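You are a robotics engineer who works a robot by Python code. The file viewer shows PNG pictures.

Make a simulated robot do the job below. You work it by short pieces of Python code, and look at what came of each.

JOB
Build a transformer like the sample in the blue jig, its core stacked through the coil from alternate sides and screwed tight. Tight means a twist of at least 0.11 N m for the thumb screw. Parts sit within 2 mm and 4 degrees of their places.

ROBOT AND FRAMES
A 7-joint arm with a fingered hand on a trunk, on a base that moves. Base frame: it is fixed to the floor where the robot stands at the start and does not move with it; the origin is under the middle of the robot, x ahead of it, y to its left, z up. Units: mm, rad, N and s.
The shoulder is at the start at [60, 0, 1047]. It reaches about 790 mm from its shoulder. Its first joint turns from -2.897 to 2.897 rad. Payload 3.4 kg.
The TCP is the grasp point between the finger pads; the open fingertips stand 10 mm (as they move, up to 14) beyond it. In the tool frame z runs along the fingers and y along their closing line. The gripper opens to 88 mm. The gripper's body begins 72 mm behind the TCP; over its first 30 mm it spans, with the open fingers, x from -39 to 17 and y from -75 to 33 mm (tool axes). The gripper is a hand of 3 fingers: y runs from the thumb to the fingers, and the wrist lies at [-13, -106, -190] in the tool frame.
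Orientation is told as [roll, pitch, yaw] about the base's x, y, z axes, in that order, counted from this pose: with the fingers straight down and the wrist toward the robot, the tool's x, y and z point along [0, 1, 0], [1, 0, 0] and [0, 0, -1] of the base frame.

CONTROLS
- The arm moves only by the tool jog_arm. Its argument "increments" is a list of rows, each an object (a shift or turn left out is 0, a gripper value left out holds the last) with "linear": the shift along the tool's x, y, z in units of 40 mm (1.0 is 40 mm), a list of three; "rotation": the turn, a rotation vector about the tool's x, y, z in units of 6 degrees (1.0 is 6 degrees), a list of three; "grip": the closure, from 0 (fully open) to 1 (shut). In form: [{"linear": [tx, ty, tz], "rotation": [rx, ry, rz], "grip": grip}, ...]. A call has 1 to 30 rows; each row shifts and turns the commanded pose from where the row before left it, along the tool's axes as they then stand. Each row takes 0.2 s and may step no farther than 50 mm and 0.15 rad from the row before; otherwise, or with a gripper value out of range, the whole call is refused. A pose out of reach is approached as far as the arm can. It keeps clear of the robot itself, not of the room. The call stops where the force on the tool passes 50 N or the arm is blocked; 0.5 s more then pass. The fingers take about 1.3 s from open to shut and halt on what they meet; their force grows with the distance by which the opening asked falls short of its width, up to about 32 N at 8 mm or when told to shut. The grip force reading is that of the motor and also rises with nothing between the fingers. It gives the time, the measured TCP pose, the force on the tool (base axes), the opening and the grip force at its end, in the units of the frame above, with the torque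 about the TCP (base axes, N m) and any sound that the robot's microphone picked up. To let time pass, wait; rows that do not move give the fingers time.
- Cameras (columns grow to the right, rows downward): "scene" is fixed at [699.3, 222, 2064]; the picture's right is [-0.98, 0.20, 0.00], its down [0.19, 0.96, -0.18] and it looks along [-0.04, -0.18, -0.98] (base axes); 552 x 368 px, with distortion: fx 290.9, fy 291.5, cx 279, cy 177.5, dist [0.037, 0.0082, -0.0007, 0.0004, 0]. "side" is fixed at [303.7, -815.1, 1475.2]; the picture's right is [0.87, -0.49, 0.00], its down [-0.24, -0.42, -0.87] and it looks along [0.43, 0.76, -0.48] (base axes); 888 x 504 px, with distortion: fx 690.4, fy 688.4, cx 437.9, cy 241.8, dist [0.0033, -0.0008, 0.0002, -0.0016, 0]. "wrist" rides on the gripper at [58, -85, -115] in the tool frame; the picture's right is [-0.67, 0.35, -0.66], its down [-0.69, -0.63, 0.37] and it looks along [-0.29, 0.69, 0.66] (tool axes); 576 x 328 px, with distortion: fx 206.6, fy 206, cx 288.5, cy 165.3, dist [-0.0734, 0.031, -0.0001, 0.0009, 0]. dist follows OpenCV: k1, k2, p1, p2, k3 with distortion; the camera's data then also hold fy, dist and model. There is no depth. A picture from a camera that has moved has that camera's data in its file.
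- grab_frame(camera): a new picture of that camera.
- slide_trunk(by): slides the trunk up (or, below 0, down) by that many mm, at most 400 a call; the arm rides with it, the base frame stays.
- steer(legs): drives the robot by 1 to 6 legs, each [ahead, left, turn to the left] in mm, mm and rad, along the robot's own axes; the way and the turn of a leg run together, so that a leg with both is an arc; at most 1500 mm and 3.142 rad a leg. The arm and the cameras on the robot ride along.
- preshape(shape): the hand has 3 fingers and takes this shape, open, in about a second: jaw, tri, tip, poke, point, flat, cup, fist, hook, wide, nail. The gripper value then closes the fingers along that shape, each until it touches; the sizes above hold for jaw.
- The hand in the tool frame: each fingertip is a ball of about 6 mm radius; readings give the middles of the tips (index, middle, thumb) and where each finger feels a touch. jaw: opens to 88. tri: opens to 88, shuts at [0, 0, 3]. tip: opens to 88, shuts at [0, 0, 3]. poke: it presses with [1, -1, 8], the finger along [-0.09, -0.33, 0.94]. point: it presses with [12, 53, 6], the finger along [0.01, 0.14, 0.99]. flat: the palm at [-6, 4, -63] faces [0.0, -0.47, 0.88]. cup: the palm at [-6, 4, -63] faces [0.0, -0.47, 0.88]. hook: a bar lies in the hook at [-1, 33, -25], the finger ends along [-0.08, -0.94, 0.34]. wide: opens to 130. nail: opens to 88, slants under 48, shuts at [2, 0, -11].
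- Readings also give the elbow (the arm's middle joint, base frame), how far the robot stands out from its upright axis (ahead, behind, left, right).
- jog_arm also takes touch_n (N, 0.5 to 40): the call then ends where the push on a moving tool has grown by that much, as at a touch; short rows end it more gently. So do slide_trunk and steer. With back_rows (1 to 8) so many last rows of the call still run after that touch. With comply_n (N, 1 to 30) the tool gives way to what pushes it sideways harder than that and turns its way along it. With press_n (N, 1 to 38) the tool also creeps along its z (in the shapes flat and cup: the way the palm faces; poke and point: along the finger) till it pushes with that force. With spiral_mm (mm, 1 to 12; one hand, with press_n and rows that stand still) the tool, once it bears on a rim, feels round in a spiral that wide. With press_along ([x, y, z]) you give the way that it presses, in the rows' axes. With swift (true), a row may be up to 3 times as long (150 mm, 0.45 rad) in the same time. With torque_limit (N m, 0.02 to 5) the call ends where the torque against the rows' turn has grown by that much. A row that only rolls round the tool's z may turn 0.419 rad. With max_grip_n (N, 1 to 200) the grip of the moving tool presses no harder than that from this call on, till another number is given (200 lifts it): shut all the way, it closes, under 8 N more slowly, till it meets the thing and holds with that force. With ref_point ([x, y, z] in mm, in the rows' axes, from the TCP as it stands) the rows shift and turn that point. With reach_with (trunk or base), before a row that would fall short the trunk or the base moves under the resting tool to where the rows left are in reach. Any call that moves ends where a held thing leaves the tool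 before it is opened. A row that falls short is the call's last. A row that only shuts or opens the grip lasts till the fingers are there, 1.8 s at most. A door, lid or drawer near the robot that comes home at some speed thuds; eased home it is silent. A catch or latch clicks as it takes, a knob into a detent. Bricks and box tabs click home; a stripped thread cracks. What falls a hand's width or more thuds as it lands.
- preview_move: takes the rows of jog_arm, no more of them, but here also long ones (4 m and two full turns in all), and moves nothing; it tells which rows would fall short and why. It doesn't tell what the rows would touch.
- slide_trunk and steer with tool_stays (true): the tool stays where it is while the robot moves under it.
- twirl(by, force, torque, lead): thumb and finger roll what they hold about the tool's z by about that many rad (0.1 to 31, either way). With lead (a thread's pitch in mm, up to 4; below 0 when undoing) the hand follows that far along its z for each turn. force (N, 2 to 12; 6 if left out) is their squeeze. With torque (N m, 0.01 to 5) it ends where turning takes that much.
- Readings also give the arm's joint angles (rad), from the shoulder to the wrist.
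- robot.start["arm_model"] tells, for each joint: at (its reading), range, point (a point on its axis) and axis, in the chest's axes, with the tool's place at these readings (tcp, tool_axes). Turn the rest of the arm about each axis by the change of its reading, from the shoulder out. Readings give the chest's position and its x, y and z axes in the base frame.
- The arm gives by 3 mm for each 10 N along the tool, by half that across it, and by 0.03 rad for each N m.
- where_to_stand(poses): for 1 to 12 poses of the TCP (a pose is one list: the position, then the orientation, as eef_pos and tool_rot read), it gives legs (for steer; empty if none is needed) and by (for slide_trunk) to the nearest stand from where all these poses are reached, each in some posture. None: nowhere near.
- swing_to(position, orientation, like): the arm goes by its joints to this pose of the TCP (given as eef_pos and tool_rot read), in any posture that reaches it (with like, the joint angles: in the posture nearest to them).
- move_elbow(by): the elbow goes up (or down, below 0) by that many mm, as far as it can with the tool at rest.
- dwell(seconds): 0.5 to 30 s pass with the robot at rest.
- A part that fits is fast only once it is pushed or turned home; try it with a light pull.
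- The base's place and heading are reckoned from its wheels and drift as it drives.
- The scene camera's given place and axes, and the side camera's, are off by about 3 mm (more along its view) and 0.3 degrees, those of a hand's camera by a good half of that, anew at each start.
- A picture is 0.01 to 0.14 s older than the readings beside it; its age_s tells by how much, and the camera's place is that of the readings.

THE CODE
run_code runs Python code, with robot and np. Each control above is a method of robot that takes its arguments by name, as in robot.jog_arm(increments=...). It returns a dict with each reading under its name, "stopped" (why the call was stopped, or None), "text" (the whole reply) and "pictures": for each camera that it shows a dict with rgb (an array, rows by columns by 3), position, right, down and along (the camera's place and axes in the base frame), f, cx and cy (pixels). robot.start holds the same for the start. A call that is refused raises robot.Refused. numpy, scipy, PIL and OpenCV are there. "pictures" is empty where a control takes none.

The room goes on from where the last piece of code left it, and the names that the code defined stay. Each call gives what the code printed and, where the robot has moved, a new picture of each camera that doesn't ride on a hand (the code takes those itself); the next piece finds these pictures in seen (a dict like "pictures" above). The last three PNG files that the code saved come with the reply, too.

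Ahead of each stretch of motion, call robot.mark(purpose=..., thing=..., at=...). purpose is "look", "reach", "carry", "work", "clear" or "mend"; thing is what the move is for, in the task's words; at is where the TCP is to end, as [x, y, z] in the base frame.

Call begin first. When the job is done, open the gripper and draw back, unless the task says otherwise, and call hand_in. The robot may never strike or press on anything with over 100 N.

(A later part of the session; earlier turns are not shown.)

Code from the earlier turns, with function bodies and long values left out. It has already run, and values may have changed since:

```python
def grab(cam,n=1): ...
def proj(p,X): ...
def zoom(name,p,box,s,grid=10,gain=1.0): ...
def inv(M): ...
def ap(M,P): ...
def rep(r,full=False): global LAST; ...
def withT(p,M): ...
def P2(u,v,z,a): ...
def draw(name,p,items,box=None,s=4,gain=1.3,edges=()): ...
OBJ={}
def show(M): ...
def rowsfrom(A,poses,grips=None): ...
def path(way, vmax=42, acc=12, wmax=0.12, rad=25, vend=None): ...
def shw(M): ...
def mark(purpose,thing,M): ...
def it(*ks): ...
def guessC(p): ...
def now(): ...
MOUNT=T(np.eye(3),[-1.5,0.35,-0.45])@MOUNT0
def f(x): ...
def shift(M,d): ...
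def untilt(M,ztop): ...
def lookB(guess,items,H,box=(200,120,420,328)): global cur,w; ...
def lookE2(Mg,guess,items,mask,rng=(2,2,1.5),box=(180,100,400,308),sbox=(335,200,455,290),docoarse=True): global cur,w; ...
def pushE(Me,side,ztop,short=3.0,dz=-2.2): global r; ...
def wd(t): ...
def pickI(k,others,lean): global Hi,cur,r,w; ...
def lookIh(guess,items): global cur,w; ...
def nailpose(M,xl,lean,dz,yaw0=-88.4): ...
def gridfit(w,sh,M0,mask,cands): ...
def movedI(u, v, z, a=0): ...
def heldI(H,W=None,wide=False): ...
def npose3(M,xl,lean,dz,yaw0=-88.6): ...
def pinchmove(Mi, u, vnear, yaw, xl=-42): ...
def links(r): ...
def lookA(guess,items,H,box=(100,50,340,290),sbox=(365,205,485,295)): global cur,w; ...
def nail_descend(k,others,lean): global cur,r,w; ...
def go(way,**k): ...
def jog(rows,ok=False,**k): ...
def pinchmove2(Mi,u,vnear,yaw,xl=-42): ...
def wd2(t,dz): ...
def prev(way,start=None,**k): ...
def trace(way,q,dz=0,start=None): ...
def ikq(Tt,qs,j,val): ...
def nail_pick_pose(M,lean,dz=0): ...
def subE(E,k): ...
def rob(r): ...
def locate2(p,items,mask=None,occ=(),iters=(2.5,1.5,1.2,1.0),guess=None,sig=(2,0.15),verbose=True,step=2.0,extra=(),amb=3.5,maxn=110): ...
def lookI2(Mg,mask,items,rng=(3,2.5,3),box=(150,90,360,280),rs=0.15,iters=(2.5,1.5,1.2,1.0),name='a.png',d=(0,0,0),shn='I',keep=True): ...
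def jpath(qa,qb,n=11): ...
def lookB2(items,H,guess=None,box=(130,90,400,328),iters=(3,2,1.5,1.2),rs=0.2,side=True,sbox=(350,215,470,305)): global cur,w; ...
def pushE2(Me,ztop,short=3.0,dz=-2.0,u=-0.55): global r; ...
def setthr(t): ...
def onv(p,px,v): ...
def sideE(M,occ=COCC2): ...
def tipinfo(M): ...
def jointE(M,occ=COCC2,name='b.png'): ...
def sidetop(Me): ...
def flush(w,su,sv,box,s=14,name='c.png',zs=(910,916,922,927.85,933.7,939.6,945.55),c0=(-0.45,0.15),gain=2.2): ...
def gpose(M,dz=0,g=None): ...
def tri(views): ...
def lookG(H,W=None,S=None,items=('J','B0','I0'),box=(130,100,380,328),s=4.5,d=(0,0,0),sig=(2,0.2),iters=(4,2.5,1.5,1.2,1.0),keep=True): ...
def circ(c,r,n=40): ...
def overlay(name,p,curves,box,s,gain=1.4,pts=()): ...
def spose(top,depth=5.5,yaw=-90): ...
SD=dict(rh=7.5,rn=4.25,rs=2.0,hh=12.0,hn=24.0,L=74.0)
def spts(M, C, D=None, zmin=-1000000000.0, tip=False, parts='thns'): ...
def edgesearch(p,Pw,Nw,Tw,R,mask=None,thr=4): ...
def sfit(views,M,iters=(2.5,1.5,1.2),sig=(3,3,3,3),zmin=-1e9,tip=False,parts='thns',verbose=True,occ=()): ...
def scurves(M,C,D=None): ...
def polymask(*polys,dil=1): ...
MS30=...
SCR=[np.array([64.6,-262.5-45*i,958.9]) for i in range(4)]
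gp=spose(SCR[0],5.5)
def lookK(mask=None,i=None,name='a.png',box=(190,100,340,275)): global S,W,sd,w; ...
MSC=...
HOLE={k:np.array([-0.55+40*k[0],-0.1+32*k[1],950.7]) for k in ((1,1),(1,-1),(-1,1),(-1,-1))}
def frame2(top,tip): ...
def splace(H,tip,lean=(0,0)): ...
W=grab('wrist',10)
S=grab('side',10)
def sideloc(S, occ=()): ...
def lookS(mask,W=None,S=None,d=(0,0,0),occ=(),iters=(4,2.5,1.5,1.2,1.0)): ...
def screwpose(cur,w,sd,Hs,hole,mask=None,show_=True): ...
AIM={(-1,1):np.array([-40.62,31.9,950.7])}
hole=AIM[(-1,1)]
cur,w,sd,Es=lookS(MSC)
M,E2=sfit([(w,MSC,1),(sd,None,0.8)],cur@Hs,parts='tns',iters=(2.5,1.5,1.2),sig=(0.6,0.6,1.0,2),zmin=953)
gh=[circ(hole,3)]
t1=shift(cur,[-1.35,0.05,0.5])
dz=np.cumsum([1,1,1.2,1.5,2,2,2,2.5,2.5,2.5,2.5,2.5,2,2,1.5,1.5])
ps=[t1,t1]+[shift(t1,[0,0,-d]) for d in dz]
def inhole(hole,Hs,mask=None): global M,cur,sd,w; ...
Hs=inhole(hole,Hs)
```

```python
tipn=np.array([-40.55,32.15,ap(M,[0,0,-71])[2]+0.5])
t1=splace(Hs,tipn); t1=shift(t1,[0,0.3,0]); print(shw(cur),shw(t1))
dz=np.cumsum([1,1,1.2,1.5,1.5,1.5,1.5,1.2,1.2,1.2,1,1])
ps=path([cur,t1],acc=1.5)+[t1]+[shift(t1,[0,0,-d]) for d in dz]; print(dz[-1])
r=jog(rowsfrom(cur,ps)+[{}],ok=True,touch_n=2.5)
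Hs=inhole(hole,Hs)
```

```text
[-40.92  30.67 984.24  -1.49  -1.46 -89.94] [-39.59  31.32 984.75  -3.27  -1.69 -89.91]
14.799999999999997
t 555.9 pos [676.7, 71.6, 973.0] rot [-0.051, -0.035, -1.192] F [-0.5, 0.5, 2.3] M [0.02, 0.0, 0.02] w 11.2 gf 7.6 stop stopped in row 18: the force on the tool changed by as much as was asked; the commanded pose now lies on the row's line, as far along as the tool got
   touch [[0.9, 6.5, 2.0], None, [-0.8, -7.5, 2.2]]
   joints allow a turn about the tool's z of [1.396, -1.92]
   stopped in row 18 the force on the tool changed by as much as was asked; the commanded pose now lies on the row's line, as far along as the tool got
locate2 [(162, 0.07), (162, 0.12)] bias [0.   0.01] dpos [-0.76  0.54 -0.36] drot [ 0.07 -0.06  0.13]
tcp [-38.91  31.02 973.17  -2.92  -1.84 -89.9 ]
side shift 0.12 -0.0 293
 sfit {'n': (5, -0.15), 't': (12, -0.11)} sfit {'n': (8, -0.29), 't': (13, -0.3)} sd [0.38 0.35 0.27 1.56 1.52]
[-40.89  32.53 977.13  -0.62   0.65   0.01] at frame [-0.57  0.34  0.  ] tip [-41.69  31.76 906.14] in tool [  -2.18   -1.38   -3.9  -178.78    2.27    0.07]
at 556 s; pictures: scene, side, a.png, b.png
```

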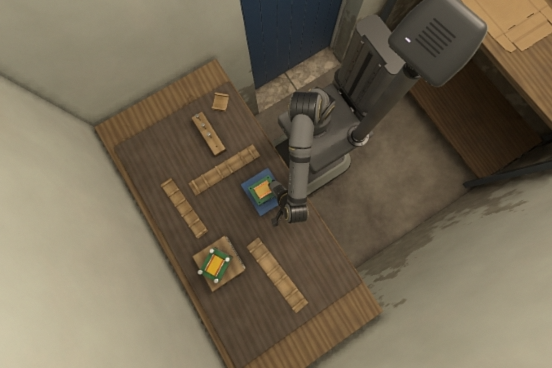

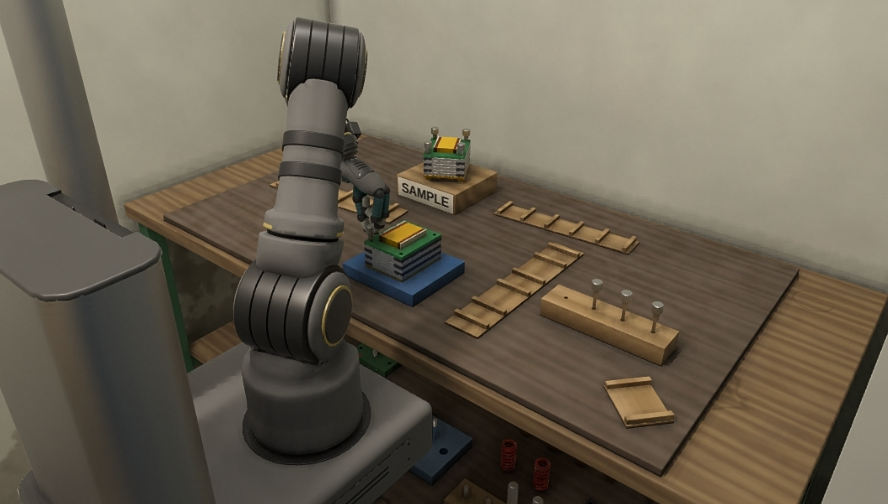

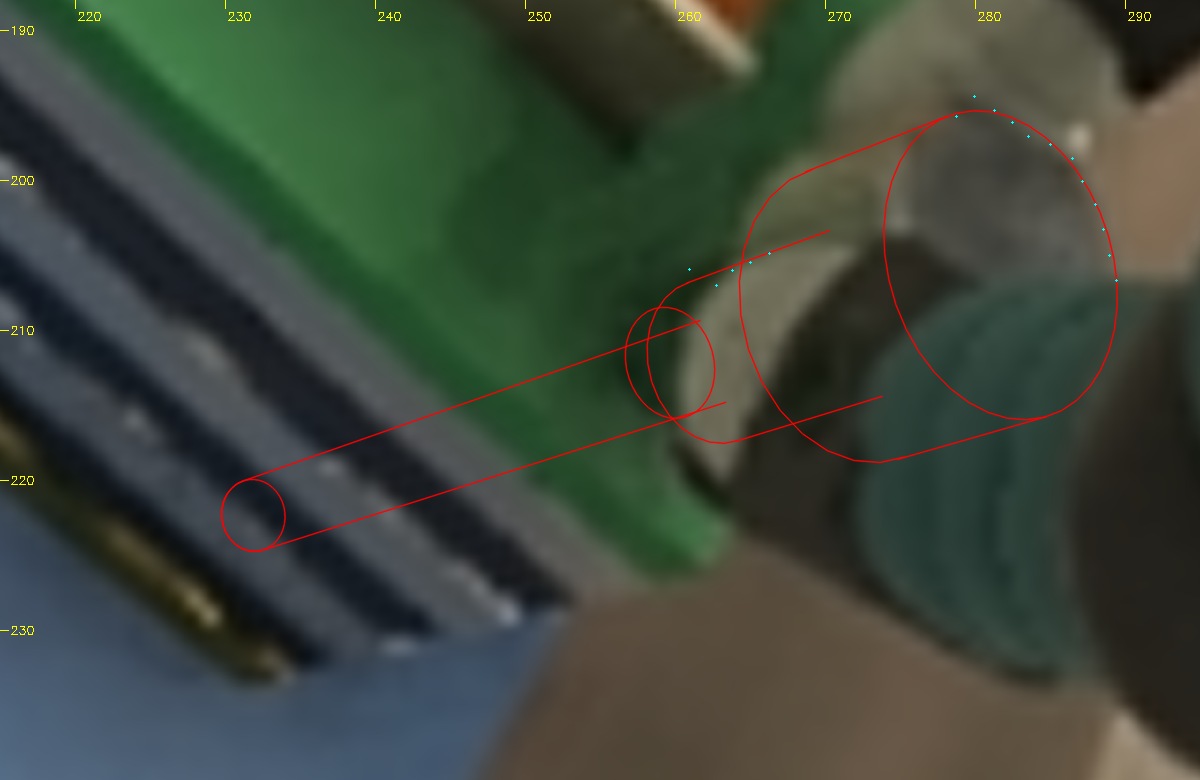

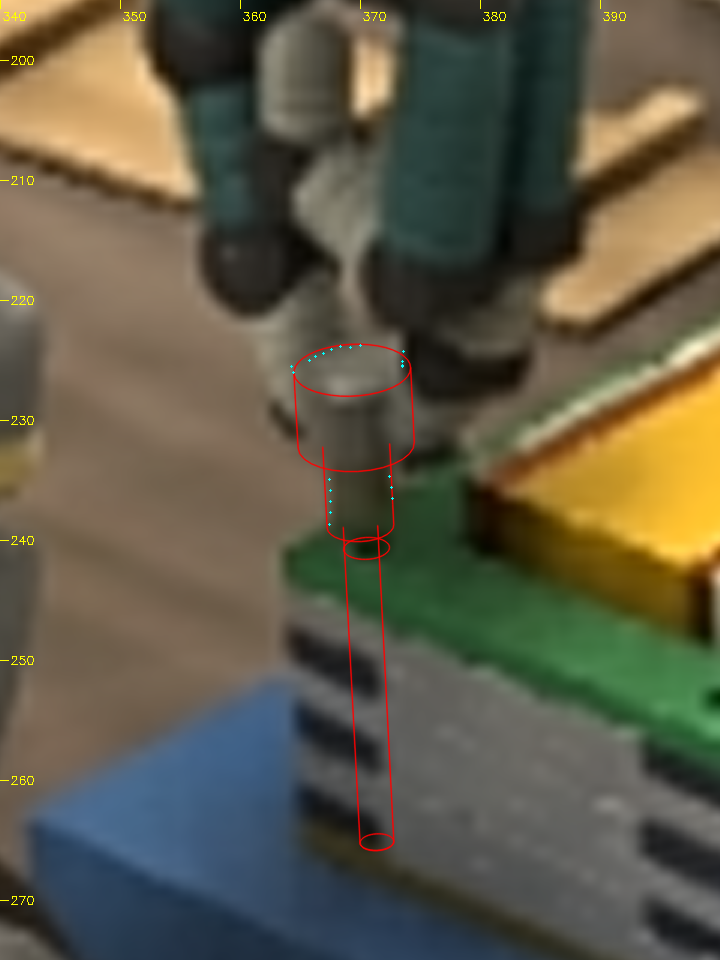

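```python
NUT={k:np.array([-0.5+40*k[0],0.1+32*k[1]]) for k in HOLE}
tw=spose([*NUT[(-1,1)],976.8],4.8); print(shw(tw))
mark('work','thumb screw',shift(tw,[0,0,-2]))
ps=[cur,cur]+path([cur,tw],acc=2.5)
r=jog(rowsfrom(cur,ps,[1-21/88]*len(ps))+[{}],ok=True); print(r['fingertips'])
MS21=MSC|MS30
def headpos(k,ztop,mask=None,name=True,parts='thn'):
    global cur,w,sd
    mask=MS21 if mask is None else mask
    cur,w,sd,Es=lookS(mask)
    M,E2=sfit([(w,mask,1),(sd,None,0.8)],P2(*NUT[k],ztop,0),parts=parts,iters=(2.5,1.5,1.2),sig=(1,1,2,0.5),zmin=952); print('head',show(M),'in tool',ap(inv(cur),M[:3,3]))
    a=proj(sd,M[:3,3])[0]; gh=[circ([*NUT[k],950.7],3)]
    overlay('a.png',w,scurves(M,w['position'])+gh,(235,175,315,245),13,pts=E2[0]['m']); overlay('b.png',sd,scurves(M,sd['position'])+gh,(int(a[0])-25,int(a[1])-22,int(a[0])+25,int(a[1])+28),18,pts=E2[1]['m'])
    return M
M=headpos((-1,1),976.8)
```

```text
[-40.6  32.1 974.7   0.    0.  -90. ]
t 558.7 pos [674.9, 72.8, 972.4] rot [-0.008, -0.002, -1.191] F [0.1, -0.2, -1.1] M [-0.03, 0.02, -0.01] w 22.2 gf 0.0 stop None
   joints allow a turn about the tool's z of [1.396, -1.92]
[[0.4, 17.4, 3.5], [-7.0, -2.9, -40.1], [0.0, -17.4, 1.9]]
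locate2 [(154, 0.07), (161, 0.11)] bias [-0.01  0.01] dpos [ 0.73 -0.56  1.08] drot [ 0.   -0.14  0.03]
tcp [-41.19  32.23 974.19  -0.3   -0.02 -89.88]
side shift 0.15 -0.05 283
 sfit {'h': (4, 0.57), 'n': (3, 0.61), 't': (8, 0.5)} sfit {'h': (11, -0.23), 'n': (10, -0.14), 't': (18, -0.19)} sd [0.2  0.25 0.28 0.47 0.49]
head [-40.22  32.94 977.25  -0.05  -0.13  -0.  ] in tool [ 0.95 -0.7  -3.06]
at 559 s; pictures: scene, side, a.png, b.png
```

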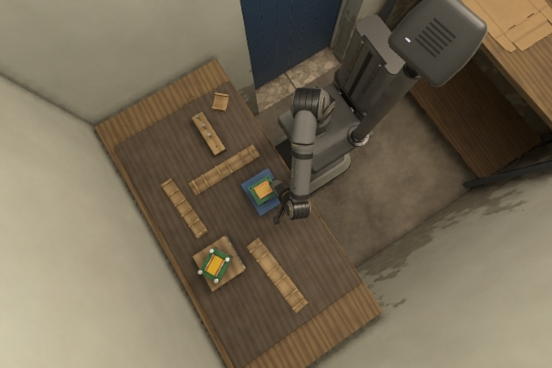

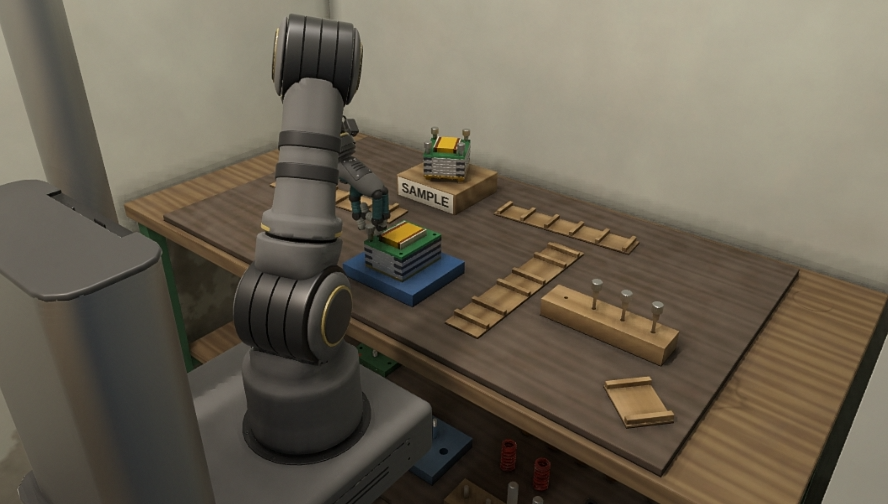

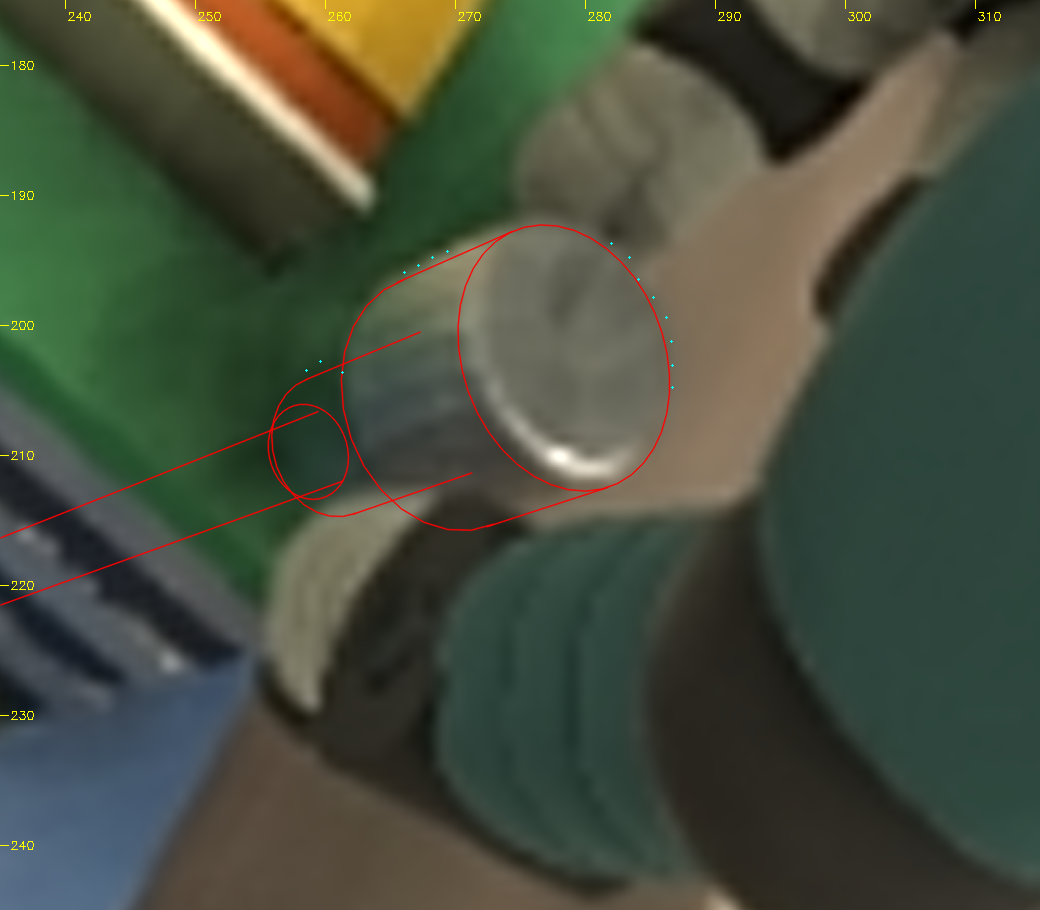

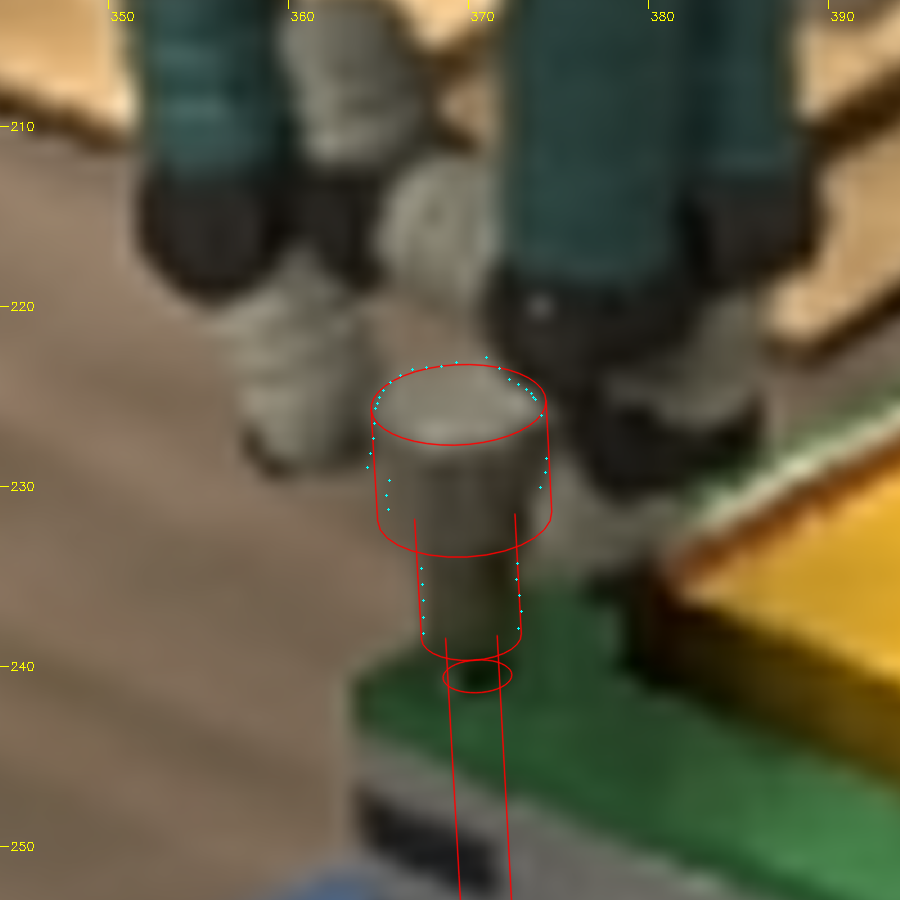

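```python
r=robot.twirl(by=12.5,force=6,torque=0.05,lead=0.8); rep(r); print(r['text'])
M=headpos((-1,1),975.8)
```

```text
t 599.0 pos [675.4, 72.2, 971.3] rot [-0.008, -0.004, -1.191] F [-0.4, -0.2, 0.2] M [0.03, 0.04, -0.01] w 18.6 gf 0.1 stop None
   mean force [-0.5, -0.44, 0.18]
   fingers rolled 12.514
   strokes 19
time_s: 599.0
eef_pos: [675.4, 72.2, 971.3]
tool_rot: [-0.008, -0.004, -1.191]
ft_force: [-0.4, -0.2, 0.2]
mean force: [-0.5, -0.44, 0.18]
wrist_torque: [0.03, 0.04, -0.01]
gripper_width: 18.6
finger_force: 0.1
shape: tip
fingertips: [[4.9, 15.8, 3.3], [-7.0, -2.9, -40.1], [-4.3, -15.6, 2.9]]
joint angles: [-0.321, 0.368, 0.545, 1.787, -0.574, 1.599, 2.604]
elbow: [550.2, -107.8, 1287.4]
trunk travel left (down, up): [-528.0, 62.0]
robot x, y, heading: [412.8, -219.2, 0.378]
stands out: [431.0, 270.0, 343.0, 281.0]
chest position: [411.3, -220.7, 1054.6]
chest axes: [[0.93, 0.3677, 0.0002], [-0.3677, 0.93, -0.0005], [-0.0003, 0.0004, 1.0]]
fingers rolled: 12.514
strokes: 19
locate2 [(155, 0.07), (154, 0.14)] bias [-0.02  0.01] dpos [-0.9   1.08 -0.52] drot [-0.01 -0.17  0.06]
tcp [-40.77  32.02 973.15  -0.27   0.01 -89.87]
side shift 0.12 -0.07 282
 sfit {'h': (5, -0.05), 't': (6, -0.04)} sfit {'h': (11, 0.42), 'n': (7, -0.0), 't': (19, 0.06)} sd [0.17 0.23 0.23 0.49 0.48]
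head [-39.97  32.56 974.81   0.05  -0.04  -0.  ] in tool [ 0.79 -0.53 -1.66]
at 599 s; pictures: scene, side, a.png, b.png
```

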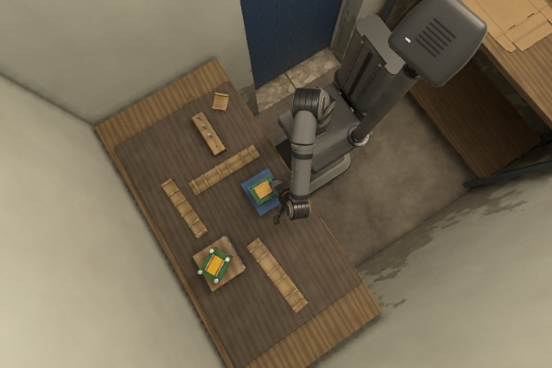

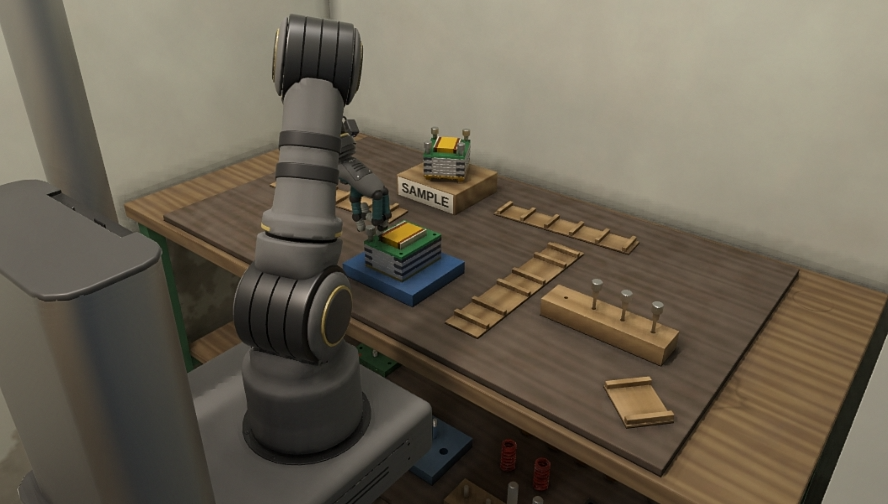

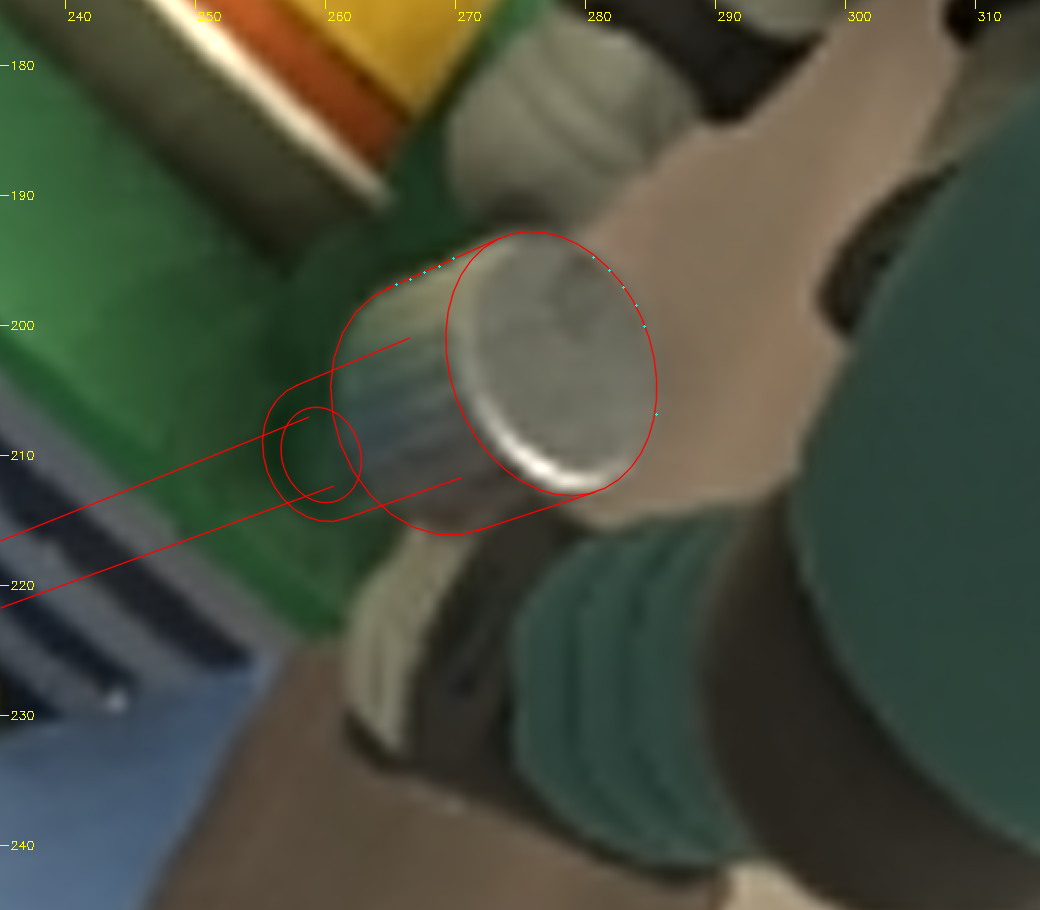

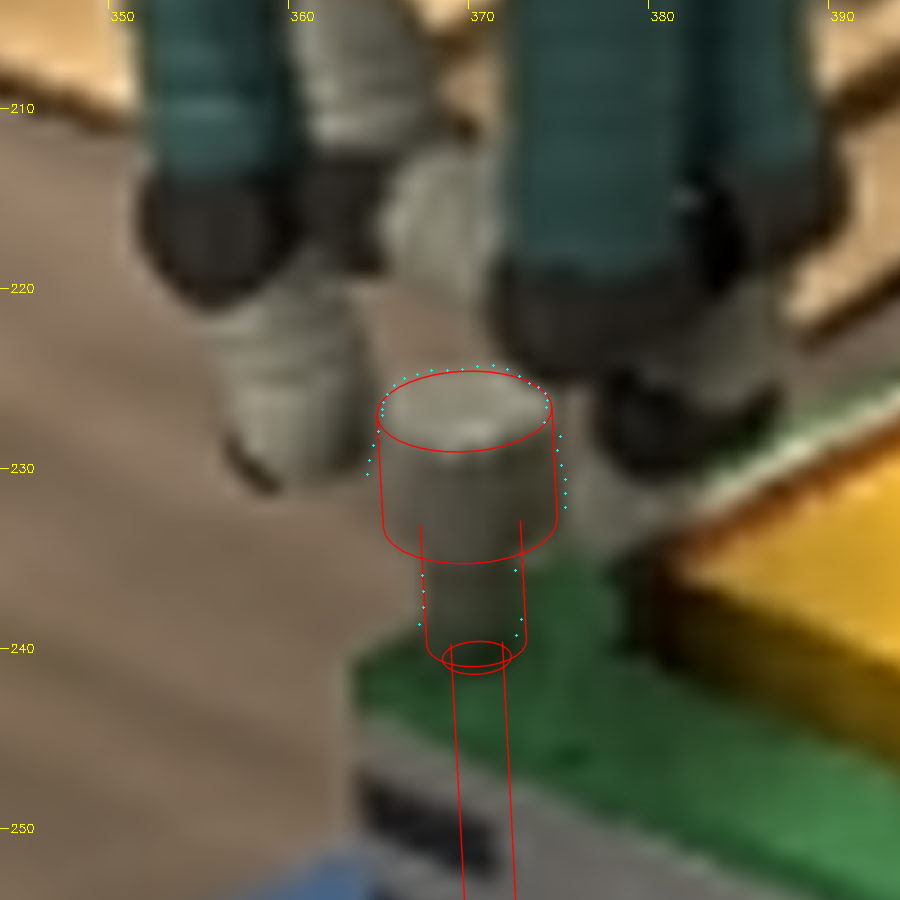

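```python
ZH={(-1,1):974.9}
def toscrew(i,ff=(-2.6,-0.5,-1.5),dz=10):
    global r,cur,gp,M
    gp=spose(SCR[i],5.5); hov=shift(gp,np.array([0,0,dz])+ff)
    mark('clear','thumb screw',shift(cur,[0,0,28]))
    ps=path([cur,shift(cur,[0,0,30]),shift(hov,[-6,40,36]),shift(hov,[0,0,18]),hov],vmax=42,acc=8,rad=10,vend=4)
    rows=rowsfrom(cur,ps,[1-25/88]*len(ps))+[{}]
    pv=robot.preview_move(increments=rows)['text']
    if not pv.startswith('every'): print(pv); return
    mark('reach','thumb screw',gp)
    r=jog(rows,ok=True); print(r['joint angles'],r['fingertips'])
    cur=lookK(MS21)
    M,Es=sfit([(w,MS21,1),(sd,None,0.5)],P2(*SCR[i],0),zmin=917,parts='thns',sig=(1,1,0.3,0.7)); print(show(M),'in tool',ap(inv(cur),M[:3,3]))
    overlay('a.png',w,scurves(M,w['position']),(225,160,315,255),11,pts=Es[0]['m']); a=proj(sd,M[:3,3])[0].astype(int); zoom('b.png',S,(a[0]-40,a[1]-45,a[0]+50,a[1]+45),10,gain=1.4)
toscrew(1)
```

```text
t 603.2 pos [896.1, -205.3, 964.1] rot [-0.004, -0.005, -1.192] F [-0.2, 1.1, -0.1] M [-0.02, 0.03, 0.01] w 23.2 gf 0.0 stop None
   joints allow a turn about the tool's z of [1.92, -0.873]
[0.232, 0.302, 0.094, 1.85, -0.798, 1.051, 1.859] [[0.2, 18.9, 3.1], [-7.0, -2.9, -40.1], [-0.6, -18.6, 3.5]]
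locate n 169 mad 0.041 bias [-0.01  0.  ] dpos [-0.88 -1.03  1.45] drot [ 0.16  0.12 -0.32]
tcp [  62.54 -308.32  965.57   -0.33    0.04  -90.11]
 sfit {'h': (7, 0.17), 'n': (7, 0.02), 's': (20, 0.13), 't': (11, 0.09)} sfit {'h': (4, -0.31), 'n': (5, -0.05), 's': (19, 0.01), 't': (19, -0.05)} sd [0.13 0.18 0.19 0.45 0.35]
[  64.87 -307.48  958.77   -0.08    0.07   -0.  ] in tool [ 2.36 -0.84  6.79]
at 603 s; pictures: scene, side, a.png, b.png
```

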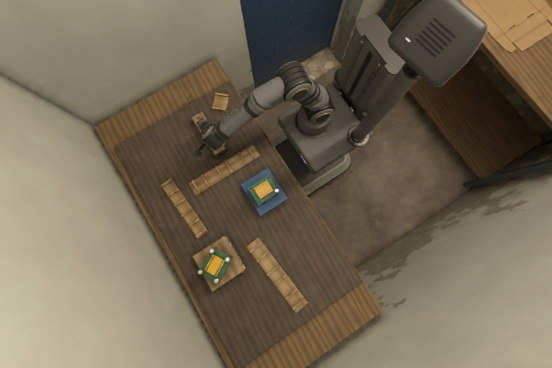

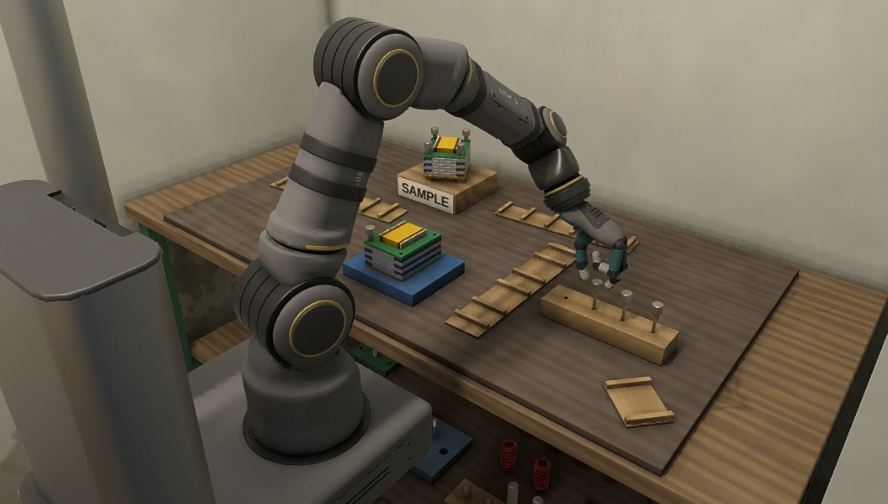

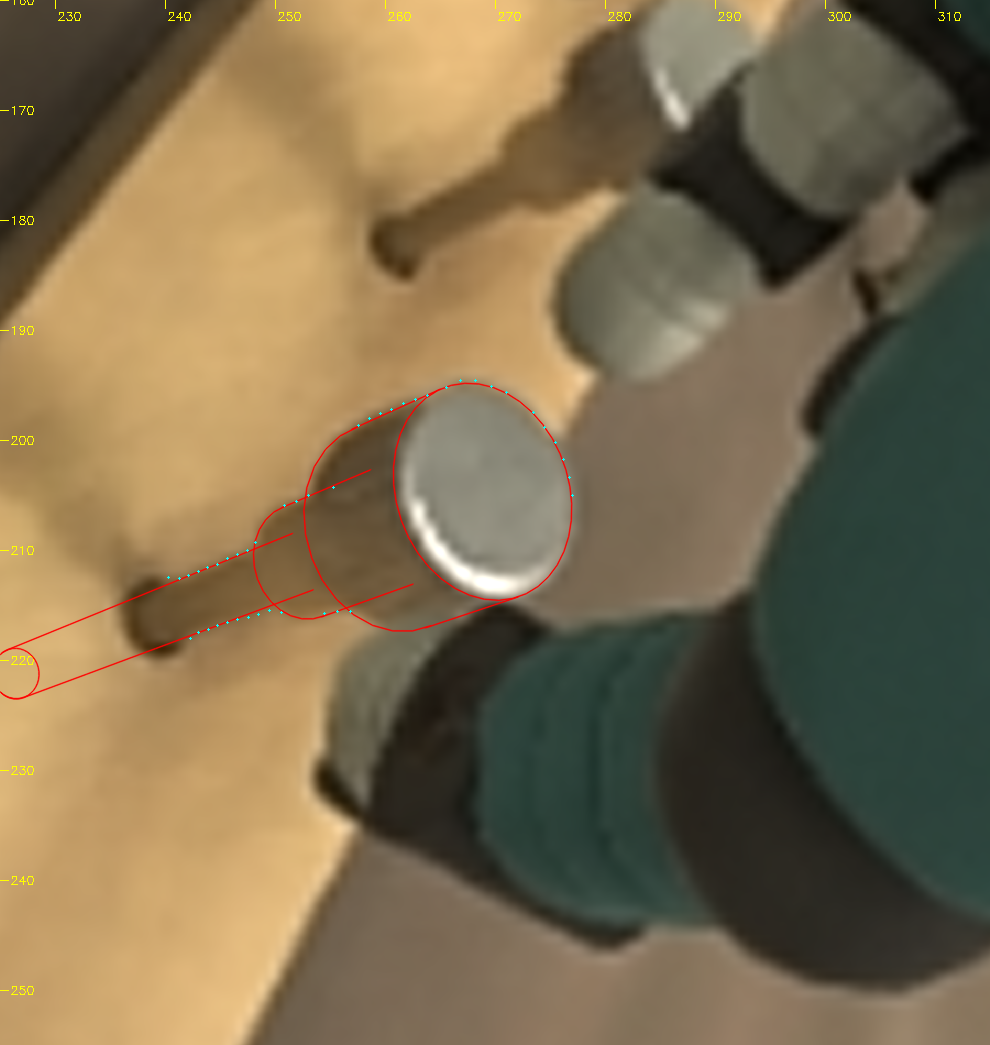

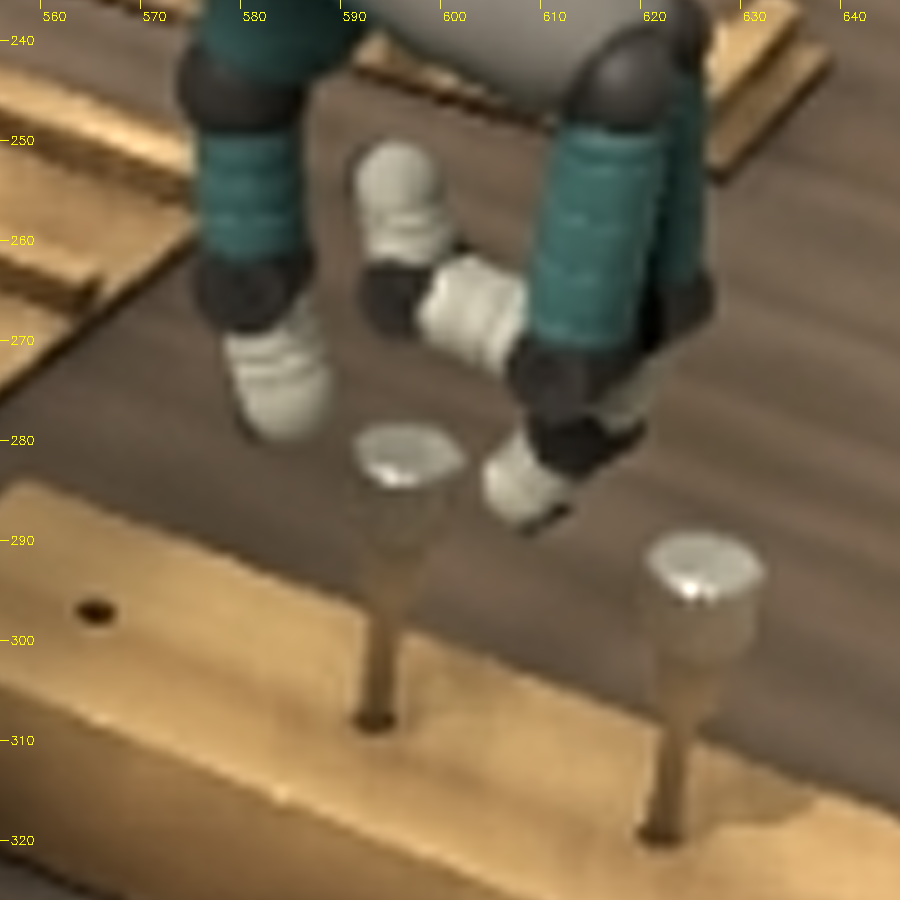

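```python
def pinchscrew(i,top=None):
    global r,cur,M,Hs
    gp=spose(SCR[i] if top is None else top,5.5)
    ps=path([cur,shift(gp,[0,0,4]),gp],vmax=5,acc=2.5,rad=2,vend=1.5)
    r=jog(rowsfrom(cur,ps)+[{}],ok=True)
    cur=lookK(MS21)
    M,Es=sfit([(w,MS21,1),(sd,None,0.5)],P2(*SCR[i],0),zmin=917,parts='thns',sig=(1,1,0.3,0.7)); e=ap(inv(cur),M[:3,3]); print(show(M),'in tool',e)
    if abs(e[0]-0.1)>0.9 or abs(e[1])>1.2 or abs(e[2]+2.8)>1.5: print('not centred'); return False
    r=jog([{'grip':1},{},{}],ok=True,max_grip_n=8); print(r['fingertips']); cur=now()
    W=grab('wrist',4); zoom('a.png',W,(225,160,315,255),9,gain=1.4)
    return True
pinchscrew(1,[64.75,-307.5,958.85])
```

```text
t 604.5 pos [897.5, -205.6, 953.8] rot [0.009, -0.002, -1.193] F [-0.7, -0.3, -0.7] M [0.01, 0.0, 0.0] w 23.2 gf 0.2 stop None
   joints allow a turn about the tool's z of [1.92, -0.873]
locate n 161 mad 0.051 bias [-0.01  0.  ] dpos [ 0.91 -0.84  0.21] drot [ 0.05  0.03 -0.04]
tcp [  64.64 -307.68  956.51    0.39    0.18  -90.07]
 sfit {'h': (4, -0.01), 'n': (5, 0.16), 's': (18, 0.03), 't': (9, 0.1)} sfit {'h': (5, 0.23), 'n': (4, -0.35), 's': (19, 0.02), 't': (19, -0.08)} sd [0.17 0.2  0.19 0.46 0.37]
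[  64.87 -307.56  958.79    0.     -0.04    0.  ] in tool [ 0.25 -0.13 -2.28]
t 606.1 pos [897.5, -205.6, 953.8] rot [0.009, -0.002, -1.193] F [-0.5, -0.8, -0.4] M [-0.05, -0.01, -0.02] w 8.6 gf 8.3 stop None
   mean force [0.24, 0.06, 0.03]
   touch [[0.2, 8.2, 4.1], None, [0.1, -7.1, 2.5]]
   joints allow a turn about the tool's z of [1.92, -0.873]
[[0.6, 10.3, 3.9], [-7.0, -2.6, -44.4], [0.0, -11.0, 3.2]]
at 606 s; pictures: scene, side, a.png
```

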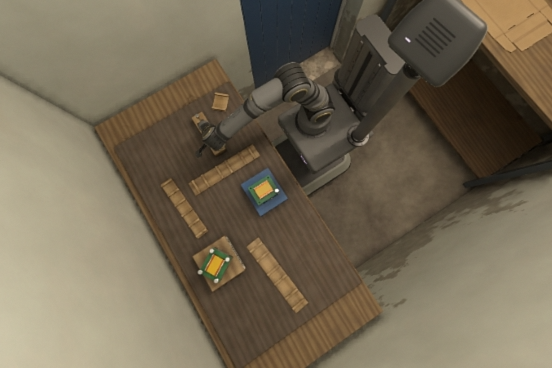

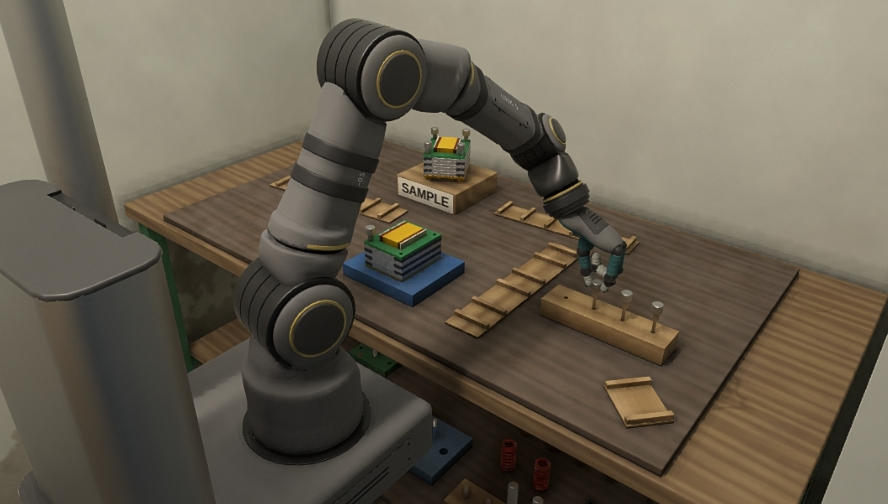

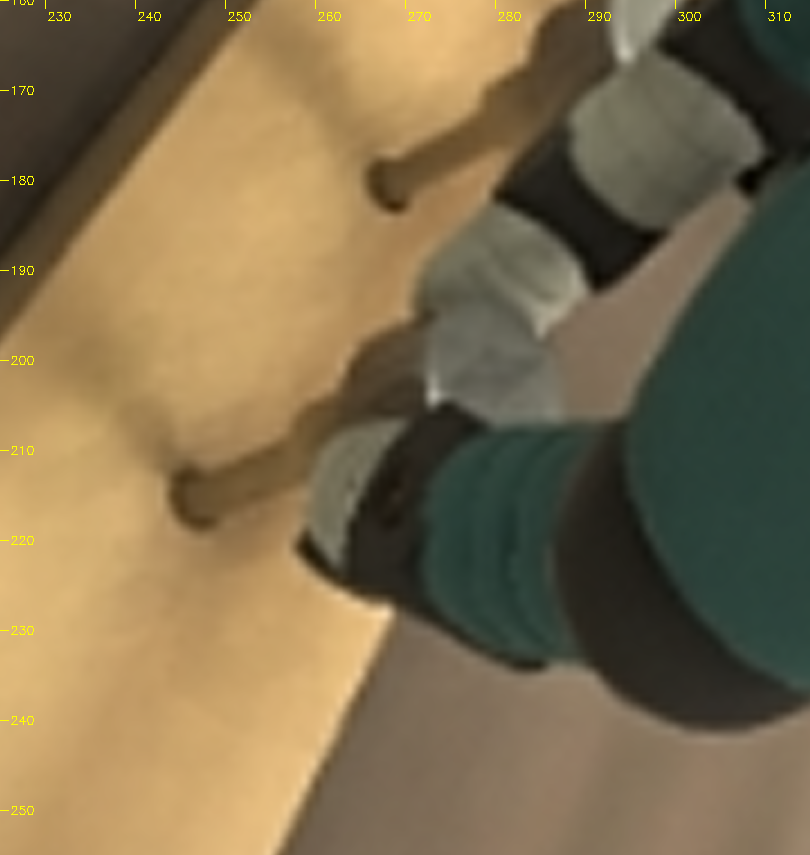

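```python
SD.update(L=71.5)
AIM[(1,1)]=np.array([39.35,31.65,950.7])
def carryscrew(k,zc=976,ff=(1.0,0,0),h=8.5):
    global r,cur,w,sd,Hs,hole,W,S
    hole=AIM[k]; Hs=frame2([0.1,0,-2.8],[0.3,-0.6,68.7])
    hv=shift(splace(Hs,hole+[0,0,h]),ff); dz=zc-(hole[2]+h)
    mark('carry','thumb screw',spose(hole+[0,0,26.5]))
    d=hv[:3,3]-cur[:3,3]; d[2]=0; d/=np.linalg.norm(d)
    a=shift(cur,[0,0,42]); b=shift(cur,d*30+[0,0,zc-887.4-8]); c=shift(hv,-d*50+[0,0,dz+2]); e=shift(hv,[0,0,dz])
    ps=path([cur,a,b,c,e,hv],vmax=34,acc=4.5,rad=10,vend=4); rows=rowsfrom(cur,ps)+[{}]
    print([ap(P_@Hs,[0,0,-71.5]).round(0).tolist() for P_ in ps])
    pv=robot.preview_move(increments=rows)['text']
    if not pv.startswith('every'): print(pv); return
    r=jog(rows,ok=True); print(r['joint angles'],r['fingertips'])
    W=grab('wrist',10); S=grab('side',10); g=guessC(W); print(shw(g@inv(MOUNT)))
    draw('a.png',withT(W,g),it('J','G'),(110,110,360,328),4.5); zoom('b.png',S,(335,150,465,285),8,gain=1.4)
carryscrew((1,1))
```

```text
[[65.0, -307.0, 891.0], [65.0, -307.0, 899.0], [65.0, -307.0, 911.0], [65.0, -306.0, 927.0], [65.0, -296.0, 944.0], [63.0, -280.0, 964.0], [61.0, -252.0, 969.0], [59.0, -219.0, 971.0], [56.0, -185.0, 972.0], [54.0, -152.0, 973.0], [51.0, -118.0, 974.0], [49.0, -84.0, 976.0], [47.0, -54.0, 977.0], [45.0, -28.0, 978.0], [43.0, -5.0, 977.0], [42.0, 14.0, 977.0], [41.0, 27.0, 975.0], [40.0, 31.0, 968.0], [40.0, 32.0, 962.0], [40.0, 32.0, 959.0]]
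t 610.5 pos [748.5, 103.9, 1023.3] rot [-0.006, -0.018, -1.193] F [-0.6, -0.3, -1.5] M [0.01, -0.03, -0.02] w 9.1 gf 8.1 stop None
   touch [[0.2, 8.1, 3.9], None, [0.4, -5.7, 2.0]]
   joints allow a turn about the tool's z of [0.524, -1.745]
[-0.353, 0.527, 0.447, 1.372, -0.675, 1.785, 2.391] [[0.6, 10.3, 3.9], [-6.9, -2.1, -50.3], [0.4, -9.6, 2.7]]
[  41.01   33.39 1026.9    -0.32   -0.82  -90.11]
at 611 s; pictures: scene, side, a.png, b.png
```

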